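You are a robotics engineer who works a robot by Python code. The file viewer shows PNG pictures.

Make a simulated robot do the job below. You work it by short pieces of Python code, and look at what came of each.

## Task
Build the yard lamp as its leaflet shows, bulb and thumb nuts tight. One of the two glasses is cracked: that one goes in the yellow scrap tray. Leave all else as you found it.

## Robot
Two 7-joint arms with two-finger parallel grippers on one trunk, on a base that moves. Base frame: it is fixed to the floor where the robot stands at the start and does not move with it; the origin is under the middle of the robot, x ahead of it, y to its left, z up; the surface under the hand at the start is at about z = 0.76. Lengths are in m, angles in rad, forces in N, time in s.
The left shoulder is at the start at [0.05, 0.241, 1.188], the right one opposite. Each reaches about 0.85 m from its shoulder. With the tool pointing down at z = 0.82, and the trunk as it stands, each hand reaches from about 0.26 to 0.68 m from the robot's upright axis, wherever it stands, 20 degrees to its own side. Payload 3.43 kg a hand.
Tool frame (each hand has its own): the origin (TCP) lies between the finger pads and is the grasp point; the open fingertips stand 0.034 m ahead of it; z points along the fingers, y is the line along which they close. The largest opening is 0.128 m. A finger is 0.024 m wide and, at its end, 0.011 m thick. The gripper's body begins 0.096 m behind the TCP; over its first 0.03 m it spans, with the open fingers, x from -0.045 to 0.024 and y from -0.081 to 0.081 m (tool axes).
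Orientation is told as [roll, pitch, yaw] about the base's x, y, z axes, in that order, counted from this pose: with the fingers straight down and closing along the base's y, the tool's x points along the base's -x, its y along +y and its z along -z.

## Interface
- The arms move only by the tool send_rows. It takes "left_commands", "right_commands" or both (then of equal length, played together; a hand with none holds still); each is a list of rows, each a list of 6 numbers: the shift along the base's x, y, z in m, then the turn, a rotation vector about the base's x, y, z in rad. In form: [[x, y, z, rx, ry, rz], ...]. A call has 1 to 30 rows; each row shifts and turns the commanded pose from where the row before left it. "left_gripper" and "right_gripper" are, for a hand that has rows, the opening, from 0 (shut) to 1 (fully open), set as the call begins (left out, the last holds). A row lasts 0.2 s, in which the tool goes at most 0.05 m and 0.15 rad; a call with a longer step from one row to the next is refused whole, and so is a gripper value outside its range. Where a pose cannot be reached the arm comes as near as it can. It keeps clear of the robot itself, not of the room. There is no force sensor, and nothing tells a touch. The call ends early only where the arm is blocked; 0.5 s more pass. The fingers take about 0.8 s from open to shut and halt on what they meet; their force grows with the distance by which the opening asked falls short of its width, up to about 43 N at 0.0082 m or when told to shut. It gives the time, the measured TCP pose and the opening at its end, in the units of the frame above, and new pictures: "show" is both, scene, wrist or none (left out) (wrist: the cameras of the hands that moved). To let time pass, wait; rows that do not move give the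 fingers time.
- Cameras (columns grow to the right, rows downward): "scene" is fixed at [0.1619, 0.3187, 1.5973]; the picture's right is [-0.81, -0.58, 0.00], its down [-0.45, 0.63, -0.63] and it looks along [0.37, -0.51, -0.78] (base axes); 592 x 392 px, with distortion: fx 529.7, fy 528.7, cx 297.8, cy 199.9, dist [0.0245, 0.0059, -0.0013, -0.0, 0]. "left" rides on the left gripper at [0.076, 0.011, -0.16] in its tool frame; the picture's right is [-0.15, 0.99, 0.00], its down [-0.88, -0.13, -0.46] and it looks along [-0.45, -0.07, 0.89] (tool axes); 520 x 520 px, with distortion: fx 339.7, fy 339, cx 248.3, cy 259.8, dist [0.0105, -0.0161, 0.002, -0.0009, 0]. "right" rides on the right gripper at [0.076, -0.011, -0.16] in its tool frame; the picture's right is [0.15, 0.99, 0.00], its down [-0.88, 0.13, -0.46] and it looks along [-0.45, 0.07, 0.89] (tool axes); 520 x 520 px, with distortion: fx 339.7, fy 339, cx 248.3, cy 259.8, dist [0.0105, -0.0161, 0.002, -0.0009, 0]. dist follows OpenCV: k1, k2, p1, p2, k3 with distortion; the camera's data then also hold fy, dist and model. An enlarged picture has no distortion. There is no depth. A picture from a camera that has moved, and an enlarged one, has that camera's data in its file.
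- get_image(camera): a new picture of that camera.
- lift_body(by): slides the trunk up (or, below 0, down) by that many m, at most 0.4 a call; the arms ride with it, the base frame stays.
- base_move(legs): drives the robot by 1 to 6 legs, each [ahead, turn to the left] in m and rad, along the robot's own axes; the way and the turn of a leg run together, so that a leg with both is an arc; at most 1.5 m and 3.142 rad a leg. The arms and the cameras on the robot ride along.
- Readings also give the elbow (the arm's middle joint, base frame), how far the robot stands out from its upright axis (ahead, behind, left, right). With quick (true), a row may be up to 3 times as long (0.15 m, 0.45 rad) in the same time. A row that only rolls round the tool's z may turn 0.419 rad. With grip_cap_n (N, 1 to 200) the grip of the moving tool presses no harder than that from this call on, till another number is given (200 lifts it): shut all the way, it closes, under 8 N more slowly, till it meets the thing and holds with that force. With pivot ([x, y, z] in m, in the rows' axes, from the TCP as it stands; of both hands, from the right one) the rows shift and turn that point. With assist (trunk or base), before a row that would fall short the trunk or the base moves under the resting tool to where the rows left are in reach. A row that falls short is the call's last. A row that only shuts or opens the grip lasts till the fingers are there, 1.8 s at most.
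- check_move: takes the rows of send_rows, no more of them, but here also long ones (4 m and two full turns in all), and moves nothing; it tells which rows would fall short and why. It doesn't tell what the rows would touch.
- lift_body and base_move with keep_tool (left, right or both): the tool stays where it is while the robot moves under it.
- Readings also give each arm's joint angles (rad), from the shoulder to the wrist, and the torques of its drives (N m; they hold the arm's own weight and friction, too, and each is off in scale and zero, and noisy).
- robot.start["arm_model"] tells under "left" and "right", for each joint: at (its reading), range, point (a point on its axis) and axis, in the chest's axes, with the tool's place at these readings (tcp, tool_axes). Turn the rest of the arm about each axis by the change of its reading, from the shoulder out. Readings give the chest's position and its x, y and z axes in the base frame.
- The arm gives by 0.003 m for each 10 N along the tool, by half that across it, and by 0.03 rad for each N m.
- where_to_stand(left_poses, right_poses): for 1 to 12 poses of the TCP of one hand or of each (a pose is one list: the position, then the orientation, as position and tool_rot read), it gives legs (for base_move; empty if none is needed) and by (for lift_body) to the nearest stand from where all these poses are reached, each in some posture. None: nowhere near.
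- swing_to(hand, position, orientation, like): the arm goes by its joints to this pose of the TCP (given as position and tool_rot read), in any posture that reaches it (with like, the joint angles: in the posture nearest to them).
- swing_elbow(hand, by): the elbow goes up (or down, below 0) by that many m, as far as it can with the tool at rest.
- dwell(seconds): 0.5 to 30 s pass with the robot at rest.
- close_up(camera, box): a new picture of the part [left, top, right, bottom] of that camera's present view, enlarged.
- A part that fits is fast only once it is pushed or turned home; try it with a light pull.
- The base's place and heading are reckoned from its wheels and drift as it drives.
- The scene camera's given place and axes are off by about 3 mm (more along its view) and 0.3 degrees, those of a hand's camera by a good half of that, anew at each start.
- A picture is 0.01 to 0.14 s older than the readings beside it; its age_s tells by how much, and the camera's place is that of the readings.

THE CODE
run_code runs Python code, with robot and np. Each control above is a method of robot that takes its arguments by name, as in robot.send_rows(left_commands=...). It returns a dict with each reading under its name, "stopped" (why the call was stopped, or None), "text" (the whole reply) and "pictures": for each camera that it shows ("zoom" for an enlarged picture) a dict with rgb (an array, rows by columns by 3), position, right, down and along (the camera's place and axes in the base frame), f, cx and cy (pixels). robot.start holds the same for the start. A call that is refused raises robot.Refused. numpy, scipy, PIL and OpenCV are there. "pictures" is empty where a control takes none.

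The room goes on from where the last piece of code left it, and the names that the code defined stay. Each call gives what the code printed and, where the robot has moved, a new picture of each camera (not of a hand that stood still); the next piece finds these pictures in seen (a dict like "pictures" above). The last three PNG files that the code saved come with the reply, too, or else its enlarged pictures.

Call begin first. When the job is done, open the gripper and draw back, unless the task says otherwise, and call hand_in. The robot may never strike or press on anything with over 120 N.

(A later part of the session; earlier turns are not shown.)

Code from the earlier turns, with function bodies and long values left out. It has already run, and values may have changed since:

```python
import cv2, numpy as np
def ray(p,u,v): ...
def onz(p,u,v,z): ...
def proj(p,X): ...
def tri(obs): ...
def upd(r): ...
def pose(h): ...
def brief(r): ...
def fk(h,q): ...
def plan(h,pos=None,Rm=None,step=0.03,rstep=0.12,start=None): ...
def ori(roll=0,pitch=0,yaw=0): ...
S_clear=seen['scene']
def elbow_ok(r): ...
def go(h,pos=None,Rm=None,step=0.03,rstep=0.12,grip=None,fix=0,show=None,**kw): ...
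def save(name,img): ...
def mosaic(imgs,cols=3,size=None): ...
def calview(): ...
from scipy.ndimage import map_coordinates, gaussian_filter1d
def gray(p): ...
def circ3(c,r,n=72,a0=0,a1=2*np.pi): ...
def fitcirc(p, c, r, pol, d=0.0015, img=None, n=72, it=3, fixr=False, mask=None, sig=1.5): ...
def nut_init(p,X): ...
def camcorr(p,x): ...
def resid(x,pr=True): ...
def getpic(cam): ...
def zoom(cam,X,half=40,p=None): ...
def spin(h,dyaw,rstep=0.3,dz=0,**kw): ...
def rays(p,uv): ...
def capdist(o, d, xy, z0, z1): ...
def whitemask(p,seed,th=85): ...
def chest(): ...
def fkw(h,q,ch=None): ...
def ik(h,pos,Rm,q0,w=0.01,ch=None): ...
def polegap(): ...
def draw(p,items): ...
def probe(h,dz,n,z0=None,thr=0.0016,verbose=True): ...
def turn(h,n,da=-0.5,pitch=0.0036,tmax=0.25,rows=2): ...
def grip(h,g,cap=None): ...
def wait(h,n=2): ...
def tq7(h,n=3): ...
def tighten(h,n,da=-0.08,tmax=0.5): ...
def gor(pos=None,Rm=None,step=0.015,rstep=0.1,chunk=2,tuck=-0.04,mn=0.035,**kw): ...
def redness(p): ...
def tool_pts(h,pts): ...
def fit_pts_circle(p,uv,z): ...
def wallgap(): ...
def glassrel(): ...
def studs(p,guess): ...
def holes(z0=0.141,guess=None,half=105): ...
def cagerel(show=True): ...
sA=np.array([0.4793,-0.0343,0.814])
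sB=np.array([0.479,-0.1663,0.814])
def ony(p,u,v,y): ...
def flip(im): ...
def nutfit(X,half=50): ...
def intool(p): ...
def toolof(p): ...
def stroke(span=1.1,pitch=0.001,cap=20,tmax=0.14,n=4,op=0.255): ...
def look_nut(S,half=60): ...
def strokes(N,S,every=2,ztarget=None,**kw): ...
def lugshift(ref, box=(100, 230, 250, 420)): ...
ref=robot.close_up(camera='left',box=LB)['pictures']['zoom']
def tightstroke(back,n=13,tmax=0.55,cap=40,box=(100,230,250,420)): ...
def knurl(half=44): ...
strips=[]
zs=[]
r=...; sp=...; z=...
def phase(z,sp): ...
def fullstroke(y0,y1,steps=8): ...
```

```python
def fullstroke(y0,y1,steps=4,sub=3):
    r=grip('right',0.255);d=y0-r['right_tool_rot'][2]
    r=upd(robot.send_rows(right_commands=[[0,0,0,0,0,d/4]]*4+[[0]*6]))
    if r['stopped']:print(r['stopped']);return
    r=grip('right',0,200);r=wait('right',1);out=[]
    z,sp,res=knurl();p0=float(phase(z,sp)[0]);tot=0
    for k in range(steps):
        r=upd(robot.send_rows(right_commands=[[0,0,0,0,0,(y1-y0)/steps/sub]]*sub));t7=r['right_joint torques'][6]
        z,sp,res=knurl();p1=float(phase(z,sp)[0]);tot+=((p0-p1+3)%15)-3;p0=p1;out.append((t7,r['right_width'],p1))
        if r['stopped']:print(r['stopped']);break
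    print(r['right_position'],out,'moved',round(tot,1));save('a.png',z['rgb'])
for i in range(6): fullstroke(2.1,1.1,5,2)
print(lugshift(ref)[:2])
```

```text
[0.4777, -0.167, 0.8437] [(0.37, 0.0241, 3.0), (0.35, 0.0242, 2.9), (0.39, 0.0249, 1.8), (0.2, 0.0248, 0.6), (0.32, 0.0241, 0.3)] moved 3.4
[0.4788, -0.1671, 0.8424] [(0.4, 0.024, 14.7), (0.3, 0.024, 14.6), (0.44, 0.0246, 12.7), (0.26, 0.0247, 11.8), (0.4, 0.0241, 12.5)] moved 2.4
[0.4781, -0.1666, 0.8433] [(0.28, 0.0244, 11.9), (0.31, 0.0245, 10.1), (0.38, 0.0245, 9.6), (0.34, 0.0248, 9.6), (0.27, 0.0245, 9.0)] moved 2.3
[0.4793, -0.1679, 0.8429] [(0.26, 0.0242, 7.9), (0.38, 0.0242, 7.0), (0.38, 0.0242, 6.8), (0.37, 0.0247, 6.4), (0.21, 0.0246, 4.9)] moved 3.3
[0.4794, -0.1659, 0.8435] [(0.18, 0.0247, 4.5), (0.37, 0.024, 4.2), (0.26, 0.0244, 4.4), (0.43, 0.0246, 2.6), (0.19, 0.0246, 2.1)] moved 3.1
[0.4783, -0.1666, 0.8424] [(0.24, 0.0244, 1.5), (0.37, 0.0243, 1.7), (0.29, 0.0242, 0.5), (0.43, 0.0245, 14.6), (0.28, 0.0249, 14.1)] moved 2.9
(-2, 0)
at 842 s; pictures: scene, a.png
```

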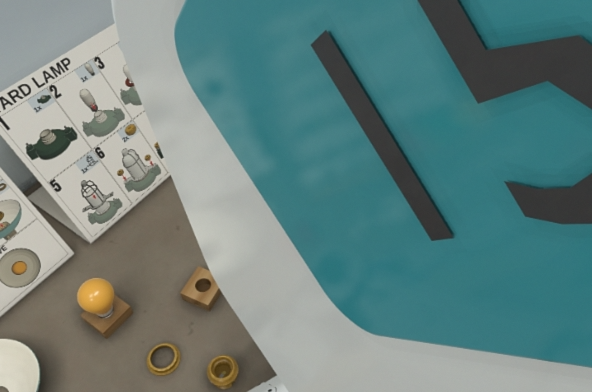

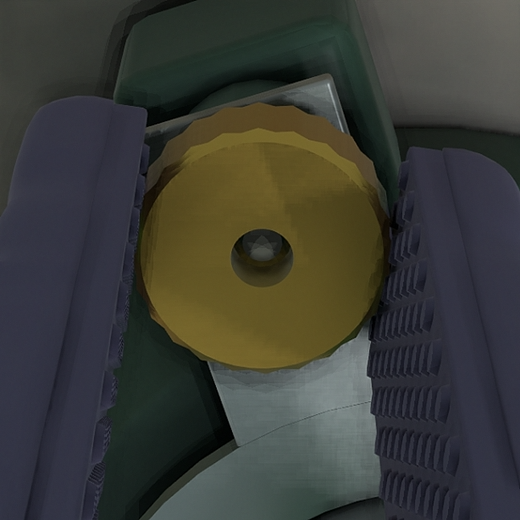

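```python
r=grip('right',0.27)
r=upd(robot.send_rows(right_commands=[[0,0,0,0,0,0.235]]*2+[[0]*6]));brief(r)
far_done=zoom('left',sB+[0,0,0.0],44)
r=go('left',[0.385,0.12,0.875],ori(0,-0.85,-1.2),step=0.02,grip=0.7);brief(r)
r=gor([0.4788,-0.168,0.90],ori(0,0,np.pi/2),step=0.012,chunk=3);
r=gor([0.4788,-0.166,0.99],ori(0,0,np.pi/2),step=0.015,chunk=2);brief(r)
r=gor([0.4785,-0.034,0.99],ori(0,0,np.pi/2),step=0.02,chunk=2);brief(r)
r=spin('right',-np.pi,0.2);brief(r)
r=gor([0.4783,-0.034,0.88],ori(0,0,-np.pi/2),step=0.015,chunk=8);r=wait('right',2);brief(r)
z,c,rr,res=nutfit(np.array([0.479,-0.034,0.8205]),60);tt,A=toolof(z);e=A.T@(c-tt);print(c,rr,res,tt,e)
save('a.png',np.hstack([z['rgb'],flip(far_done['rgb'])]))
```

```text
left: [ 0.3305 -0.02    0.8621] rot [ 0.008 -0.754 -1.121] w 0.128 | right: [ 0.48   -0.1658  0.8427] rot [-0.004  0.006  1.575] w 0.0346 |  t 844.2 stopped None
left: [0.3845 0.1199 0.8743] rot [ 0.    -0.852 -1.204] w 0.09 | right: [ 0.4799 -0.166   0.8427] rot [-0.004  0.009  1.573] w 0.0346 |  t 846.2 stopped None
gap 0.049 [0.1911, -0.254, 1.0942] [0.646, 0.972, -0.583, 1.637, 1.108, -1.74, -1.227]
gap 0.035 [0.205, -0.2679, 1.1448] [0.918, 1.065, -0.721, 1.695, 1.293, -1.855, -1.138]
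left: [0.3844 0.1189 0.8741] rot [ 0.    -0.851 -1.204] w 0.09 | right: [ 0.4774 -0.1653  0.9891] rot [-0.003 -0.001  1.563] w 0.0346 |  t 850.5 stopped None
gap 0.067 [0.2622, -0.236, 1.1582] [1.169, 0.892, -1.059, 1.834, 1.375, -1.817, -0.75]
left: [0.3843 0.1187 0.8743] rot [ 0.002 -0.851 -1.204] w 0.09 | right: [ 0.4781 -0.0354  0.9905] rot [-0.001 -0.001  1.572] w 0.0346 |  t 853.5 stopped None
left: [0.3844 0.1189 0.8741] rot [ 0.    -0.851 -1.204] w 0.09 | right: [ 0.481  -0.0351  0.9889] rot [ 0.004 -0.005 -1.574] w 0.0346 |  t 857.2 stopped None
gap 0.075 [0.2499, -0.2284, 1.113] [0.951, 0.867, -1.117, 1.765, 1.189, -1.604, 2.337]
left: [0.3843 0.1189 0.8741] rot [ 0.    -0.851 -1.204] w 0.09 | right: [ 0.4761 -0.0327  0.8809] rot [ 0.     0.001 -1.569] w 0.0346 |  t 859.7 stopped None
[ 0.4795 -0.0321  0.8205] 0.012550183299979313 0.00016845874522023602 [ 0.4761 -0.0317  0.8805] [-0.0006  0.0036  0.06  ]
at 860 s; pictures: scene, right, left, a.png
```

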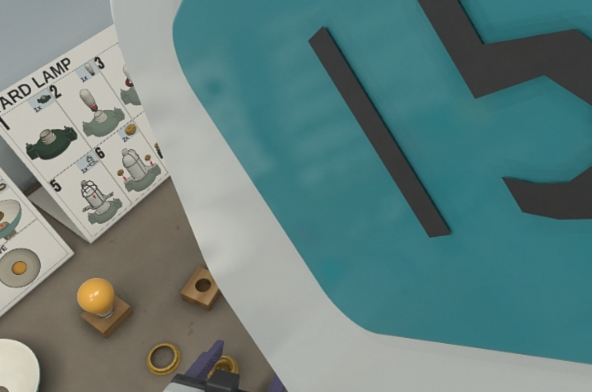

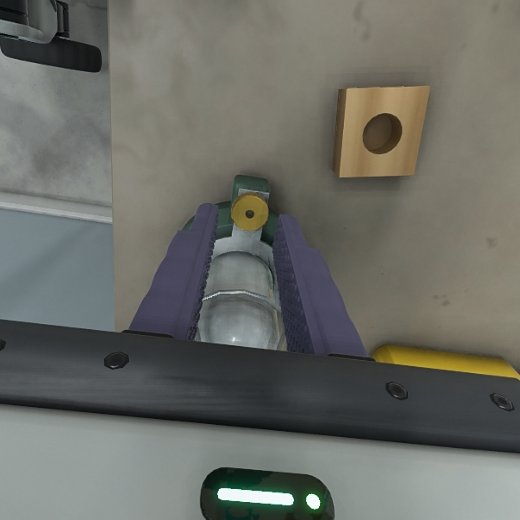

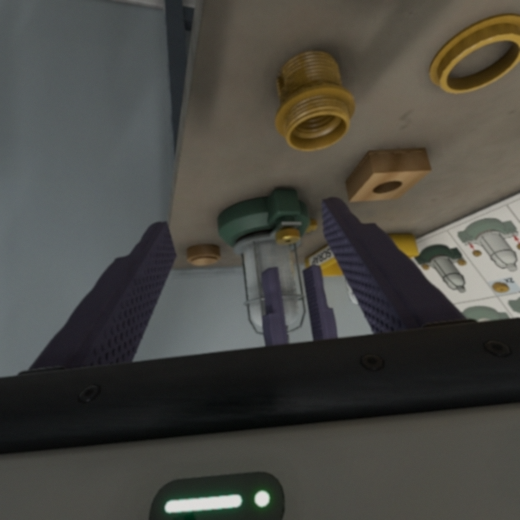

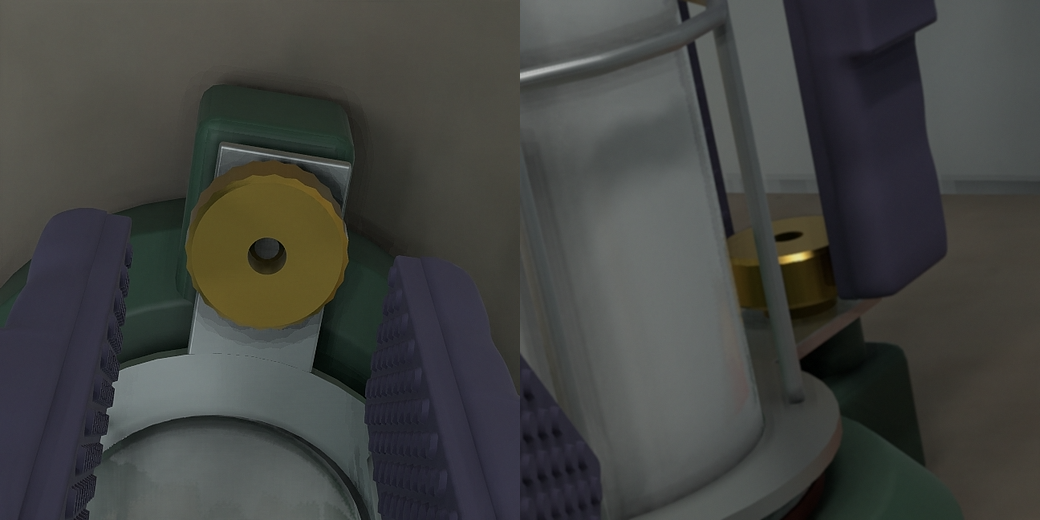

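```python
r=upd(robot.send_rows(right_commands=[[0.0022,-0.001,-0.0095,0,0,0]]+[[0,0,-0.0095,0,0,0]]*3+[[0]*6]*2));brief(r)
u,v=proj(getpic('left'),[0.479,-0.08,0.79])[0];LB=[int(u-75),int(v-75),int(u+75),int(v+75)]
ref=robot.close_up(camera='left',box=LB)['pictures']['zoom']
save('a.png',flip(ref['rgb']))
z,sp,res=knurl();save('b.png',z['rgb'])
```

```text
left: [0.3843 0.1189 0.8741] rot [ 0.002 -0.851 -1.204] w 0.09 | right: [ 0.48   -0.0347  0.8429] rot [ 0.     0.001 -1.569] w 0.0346 |  t 861.0 stopped None
at 861 s; pictures: scene, right, a.png, b.png
```

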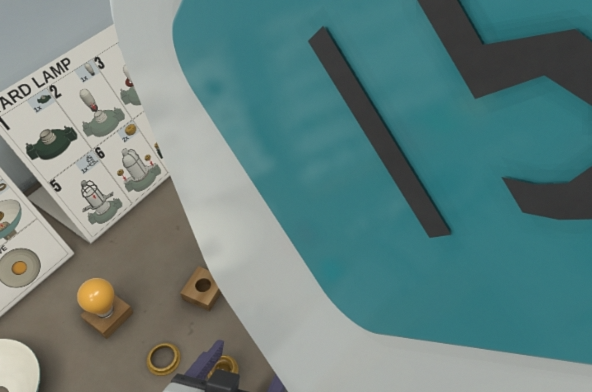

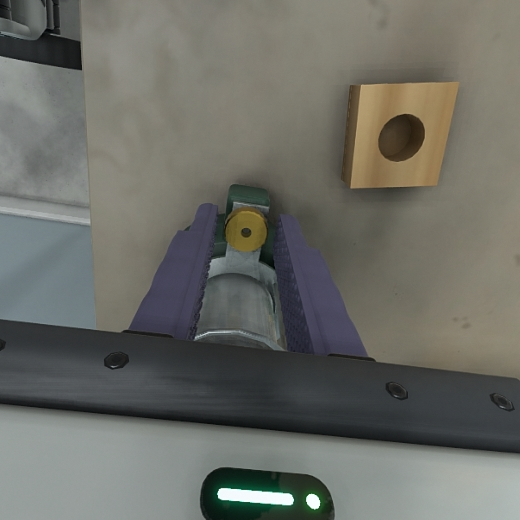

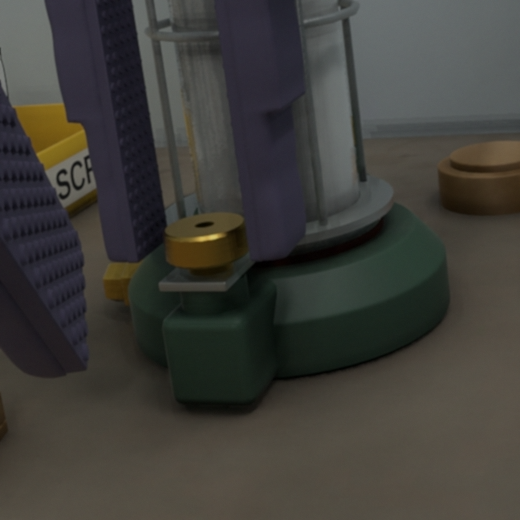

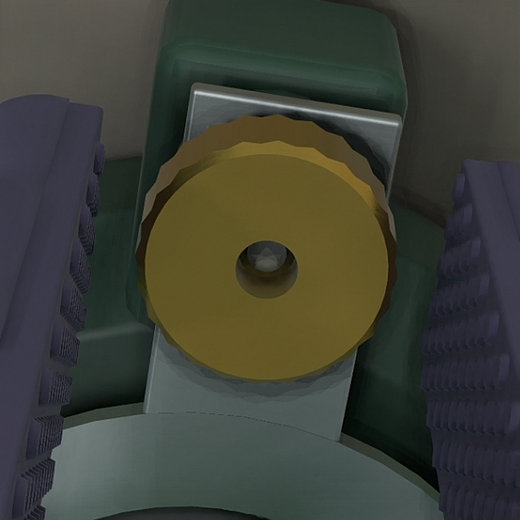

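```python
BOX=(360,200,470,360)
def fullstroke(y0,y1,steps=10,sub=1):
    r=grip('right',0.255);d=y0-r['right_tool_rot'][2]
    r=upd(robot.send_rows(right_commands=[[0,0,0,0,0,d/4]]*4+[[0]*6]))
    if r['stopped']:print(r['stopped']);return 'stop'
    r=grip('right',0,200);r=wait('right',1);out=[]
    z,sp,res=knurl();p0=float(phase(z,sp)[0]);tot=0;flag=None
    for k in range(steps):
        r=upd(robot.send_rows(right_commands=[[0,0,0,0,0,(y1-y0)/steps/sub]]*sub));t7=r['right_joint torques'][6]
        z,sp,res=knurl();p1=float(phase(z,sp)[0]);tot+=((p0-p1+3)%15)-3;p0=p1;out.append((t7,r['right_width'],p1))
        dx,dy,zz=lugshift(ref,BOX)
        if r['stopped'] or abs(dx)>8 or t7>0.65:print(r['stopped'],dx,t7);flag='stop';break
    print(r['right_position'],out,'moved',round(tot,1),'base',(dx,dy));save('a.png',np.hstack([z['rgb'],flip(zz['rgb'])]));return flag
for i in range(4):
    if fullstroke(-1.04,-2.08):break
```

```text
[0.4798, -0.0348, 0.8432] [(0.17, 0.0247, 13.2), (0.19, 0.0247, 6.9), (0.17, 0.0247, 2.0), (0.23, 0.0247, 10.9), (0.23, 0.0247, 4.3), (0.24, 0.0247, 13.4), (0.22, 0.0247, 7.5), (0.22, 0.0247, 1.5), (0.25, 0.0247, 10.5), (0.28, 0.0247, 4.6)] moved 58.2 base (0, 0)
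[0.4802, -0.0341, 0.844] [(0.29, 0.024, 13.4), (0.27, 0.024, 8.6), (0.29, 0.0244, 6.8), (0.31, 0.0243, 2.2), (0.3, 0.0243, 11.8), (0.36, 0.0243, 5.9), (0.34, 0.0244, 0.2), (0.34, 0.0244, 9.4), (0.42, 0.0244, 4.2), (0.37, 0.0244, 13.6)] moved 51.9 base (0, 0)
[0.4791, -0.0348, 0.8445] [(0.33, 0.0241, 11.7), (0.29, 0.0245, 11.4), (0.38, 0.0245, 9.7), (0.41, 0.0246, 5.5), (0.5, 0.0246, 0.4), (0.18, 0.0246, 10.4), (0.36, 0.0247, 9.8), (0.29, 0.0247, 9.1), (0.24, 0.0245, 8.6), (0.37, 0.0239, 8.1)] moved 20.7 base (0, 0)
[0.4785, -0.0349, 0.8432] [(0.25, 0.025, 7.4), (0.26, 0.0244, 7.2), (0.39, 0.0245, 7.3), (0.34, 0.024, 5.4), (0.31, 0.0241, 5.6), (0.32, 0.0241, 5.1), (0.43, 0.0246, 4.0), (0.38, 0.0245, 3.4), (0.3, 0.0246, 2.6), (0.22, 0.0245, 2.4)] moved 7.5 base (0, 0)
at 896 s; pictures: scene, right, a.png
```

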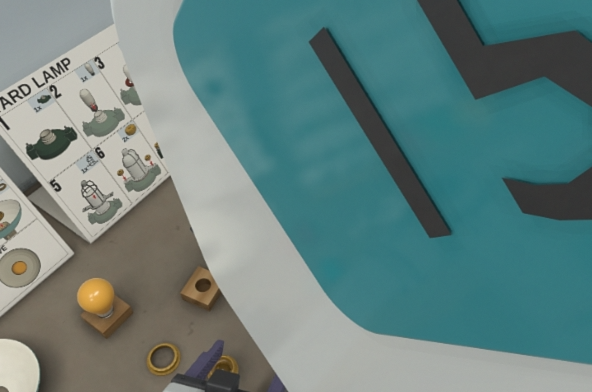

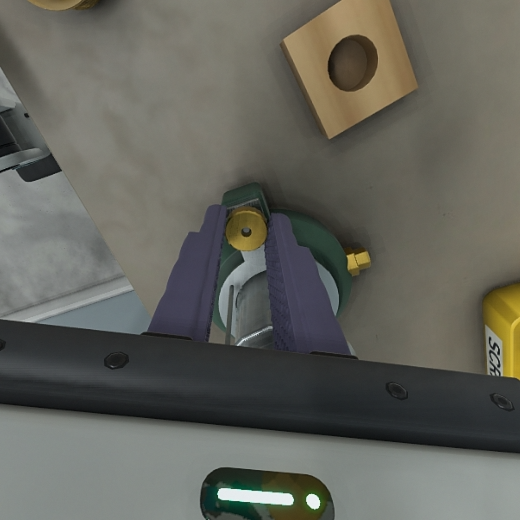

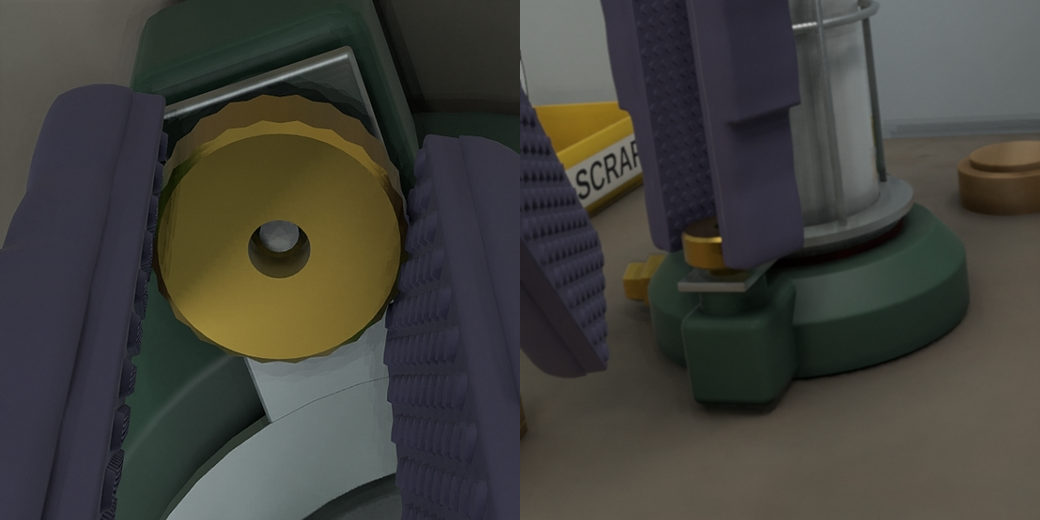

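```python
r=grip('right',0.255);r=upd(robot.send_rows(right_commands=[[0,0,-0.0008,0,0,0]]))
for i in range(7):
    if fullstroke(-1.04,-2.08,5,2):break
```

```text
[0.4792, -0.0353, 0.842] [(0.25, 0.0243, 2.3), (0.4, 0.0244, 1.8), (0.28, 0.0243, 0.7), (0.42, 0.0245, 14.2), (0.26, 0.0246, 13.5)] moved 4.1 base (0, 0)
[0.48, -0.0361, 0.8428] [(0.34, 0.0249, 13.1), (0.29, 0.0244, 13.6), (0.33, 0.0244, 11.1), (0.4, 0.0244, 10.4), (0.32, 0.0247, 9.4)] moved 2.7 base (-1, 0)
[0.4791, -0.0354, 0.8439] [(0.35, 0.0247, 7.5), (0.2, 0.0247, 7.4), (0.35, 0.024, 7.0), (0.29, 0.0244, 6.9), (0.4, 0.0245, 5.6)] moved 4.8 base (0, 0)
[0.48, -0.0352, 0.8425] [(0.43, 0.0247, 6.3), (0.27, 0.0248, 3.4), (0.37, 0.0245, 4.1), (0.29, 0.0242, 2.8), (0.44, 0.0243, 1.5)] moved 5.9 base (0, 0)
[0.4784, -0.035, 0.8421] [(0.36, 0.0248, 1.7), (0.35, 0.0245, 1.2), (0.27, 0.0245, 14.6), (0.33, 0.0245, 13.5), (0.38, 0.0245, 12.9)] moved 3.7 base (0, 0)
[0.4792, -0.0353, 0.8423] [(0.29, 0.0244, 11.4), (0.41, 0.0246, 12.7), (0.19, 0.0244, 10.7), (0.36, 0.0242, 10.2), (0.32, 0.0244, 9.8)] moved 0.9 base (1, 0)
[0.4799, -0.0342, 0.8435] [(0.29, 0.0244, 9.9), (0.45, 0.025, 8.2), (0.27, 0.025, 7.8), (0.41, 0.0244, 7.6), (0.29, 0.0244, 6.5)] moved 5.5 base (1, 0)
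at 944 s; pictures: scene, a.png
```

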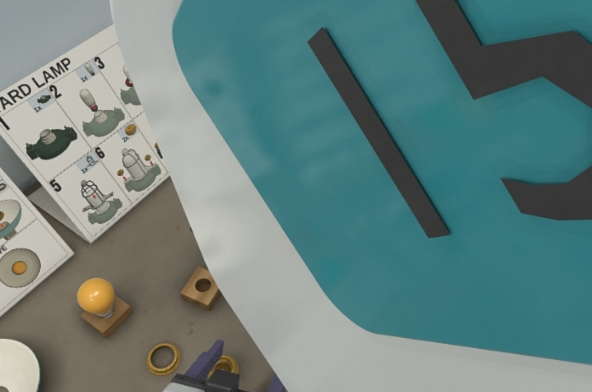

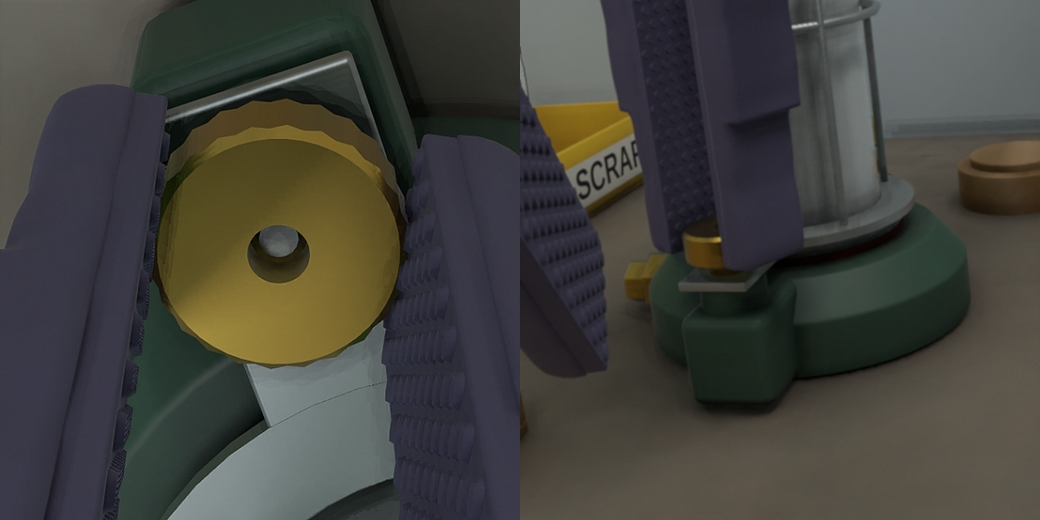

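```python
r=grip('right',0.27)
r=upd(robot.send_rows(right_commands=[[0,0,0,0,0,0.255]]*2+[[0]*6]));brief(r)
r=upd(robot.send_rows(right_commands=[[0,0.001,0.012,0,0,0]]*4+[[0,0.002,0.025,0,0,0]]*5));brief(r)
r=grip('right',1.0);r=grip('left',1.0)
Fa=zoom('left',[0.479,-0.085,0.845],85);Fb=zoom('left',sA-[0,0,0.005],44)
Fc=zoom('right',[0.479,-0.1,0.85],95)
save('a.png',np.hstack([flip(Fa['rgb']),flip(Fb['rgb']),Fc['rgb']]))
```

```text
left: [0.3844 0.1189 0.8741] rot [ 0.002 -0.851 -1.204] w 0.09 | right: [ 0.4799 -0.0342  0.8434] rot [ 0.002  0.001 -1.567] w 0.0339 |  t 945.8 stopped None
left: [0.3843 0.1188 0.8742] rot [ 0.    -0.851 -1.204] w 0.09 | right: [ 0.4783 -0.0207  1.0148] rot [ 0.002  0.002 -1.571] w 0.0339 |  t 948.0 stopped None
at 950 s; pictures: scene, right, left, a.png
```

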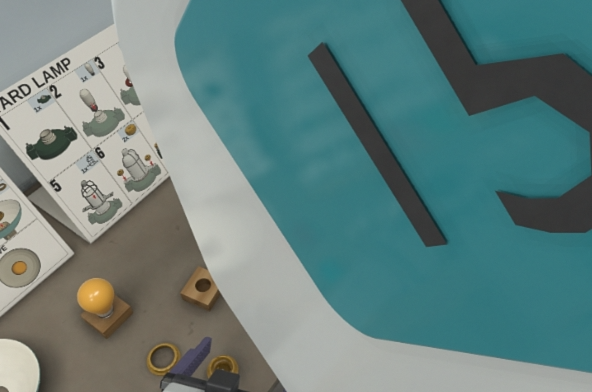

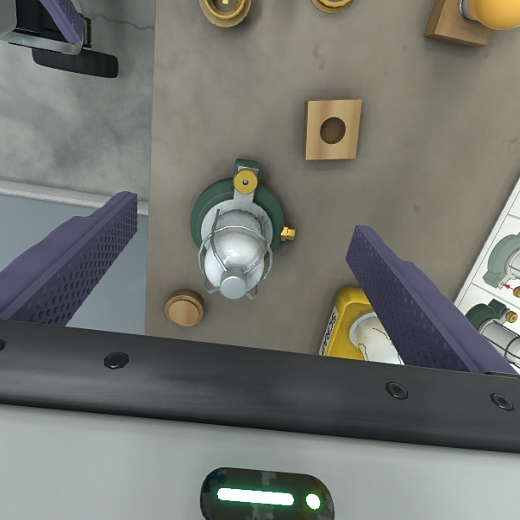

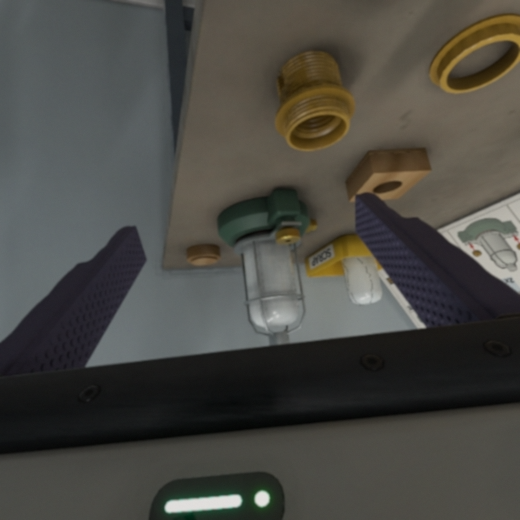

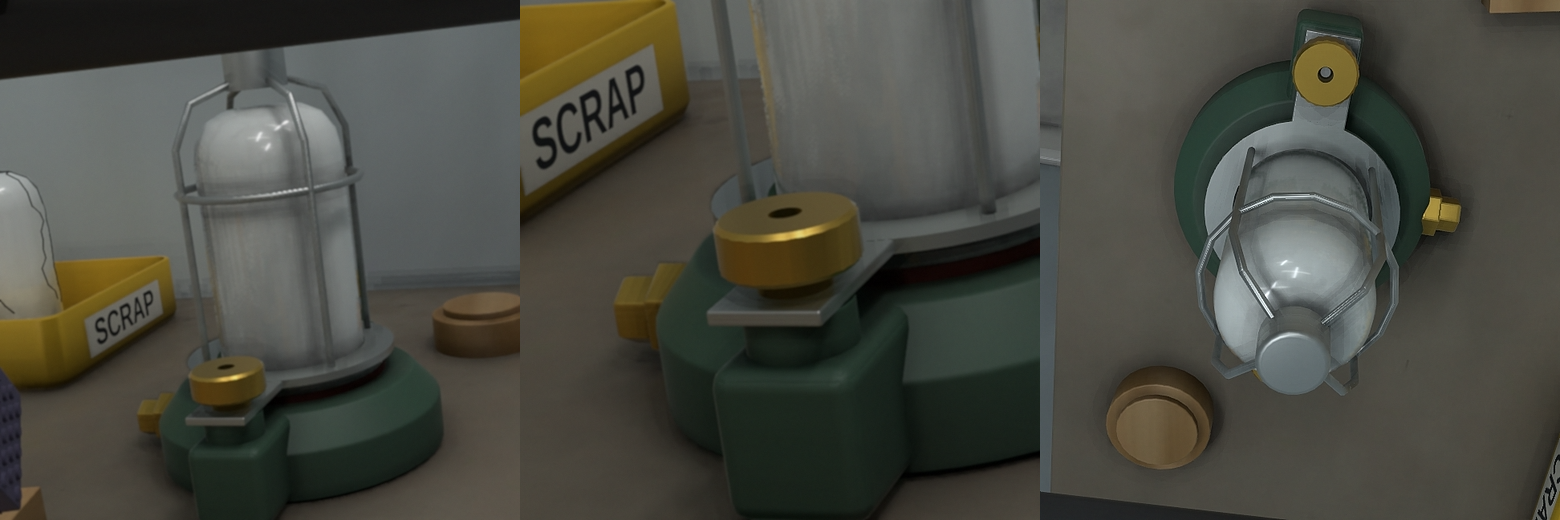

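```python
r=upd(robot.send_rows(left_commands=[[-0.002,0.004,0.025,0,0,0]]*5));brief(r)
r=upd(robot.base_move(legs=[[-0.35,0]]));brief(r);print(wallgap())
Sf=getpic('scene')
a=robot.close_up(camera='scene',box=[170,130,400,320])['pictures']['zoom']
save('a.png',np.hstack([S_clear['rgb'],Sf['rgb']]));save('b.png',a['rgb'])
```

```text
left: [0.3751 0.1403 1.0009] rot [ 0.002 -0.851 -1.202] w 0.1278 | right: [ 0.4781 -0.0208  1.015 ] rot [ 0.001  0.002 -1.564] w 0.1281 |  t 951.6 stopped None
left: [0.0313 0.1509 1.0004] rot [ 0.002 -0.851 -1.204] w 0.1278 | right: [ 0.1319 -0.0108  1.0162] rot [ 0.002  0.001 -1.565] w 0.1281 |  t 954.1 stopped None
0.08560000000000001
at 954 s; pictures: scene, right, left, a.png, b.png
```

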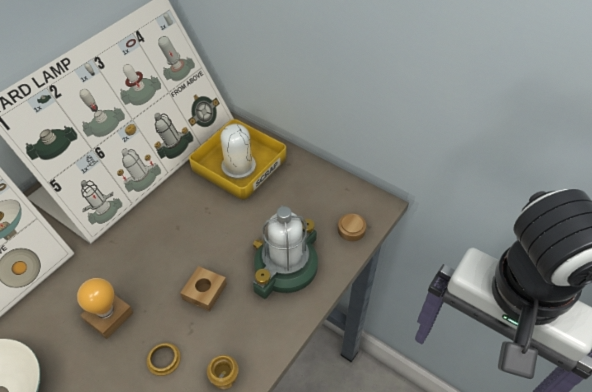

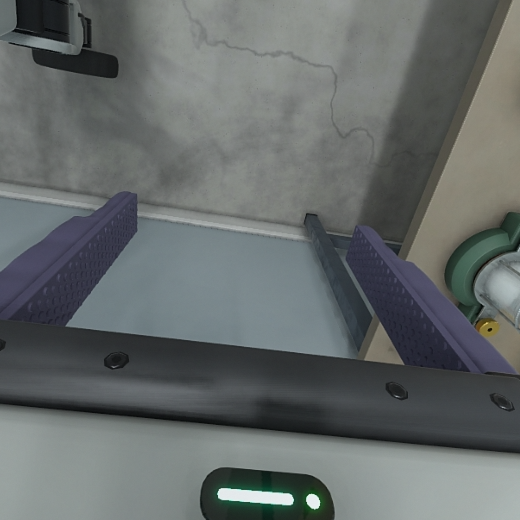

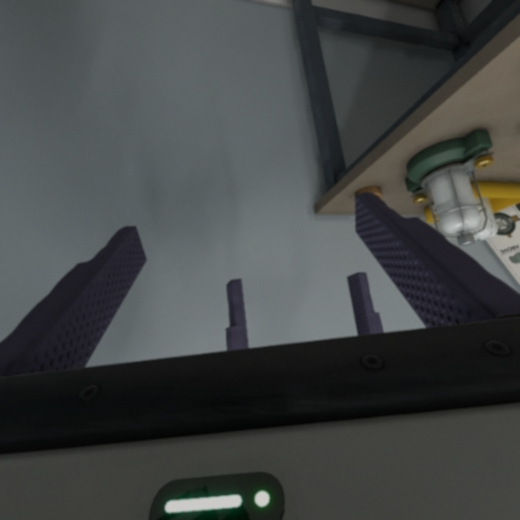

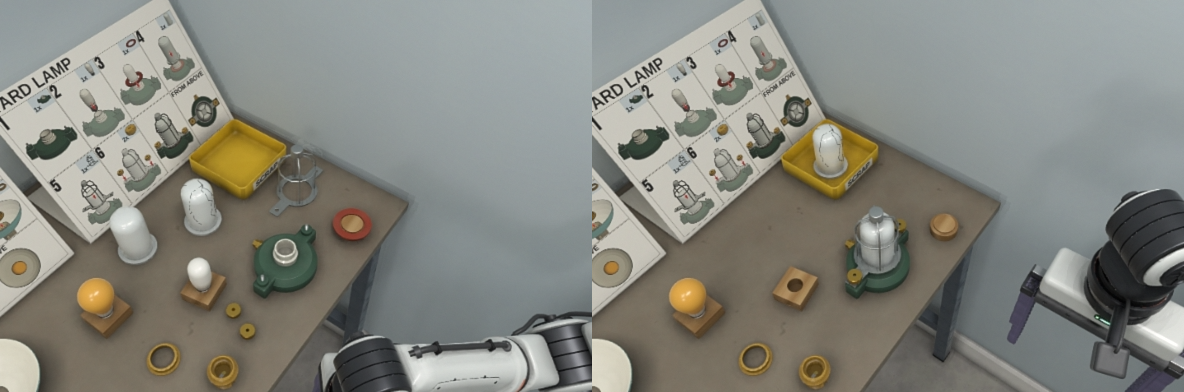

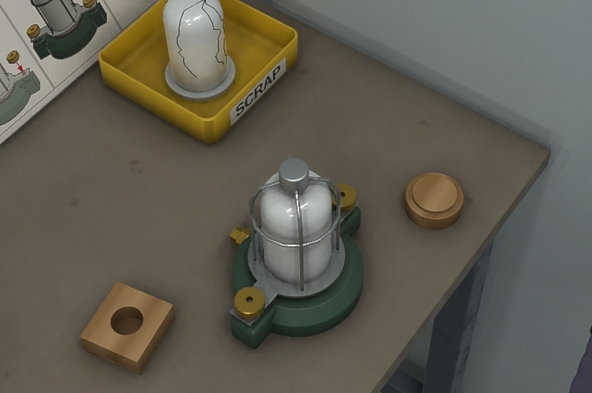

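Request:
hand_in()

```text
Handed in.
```

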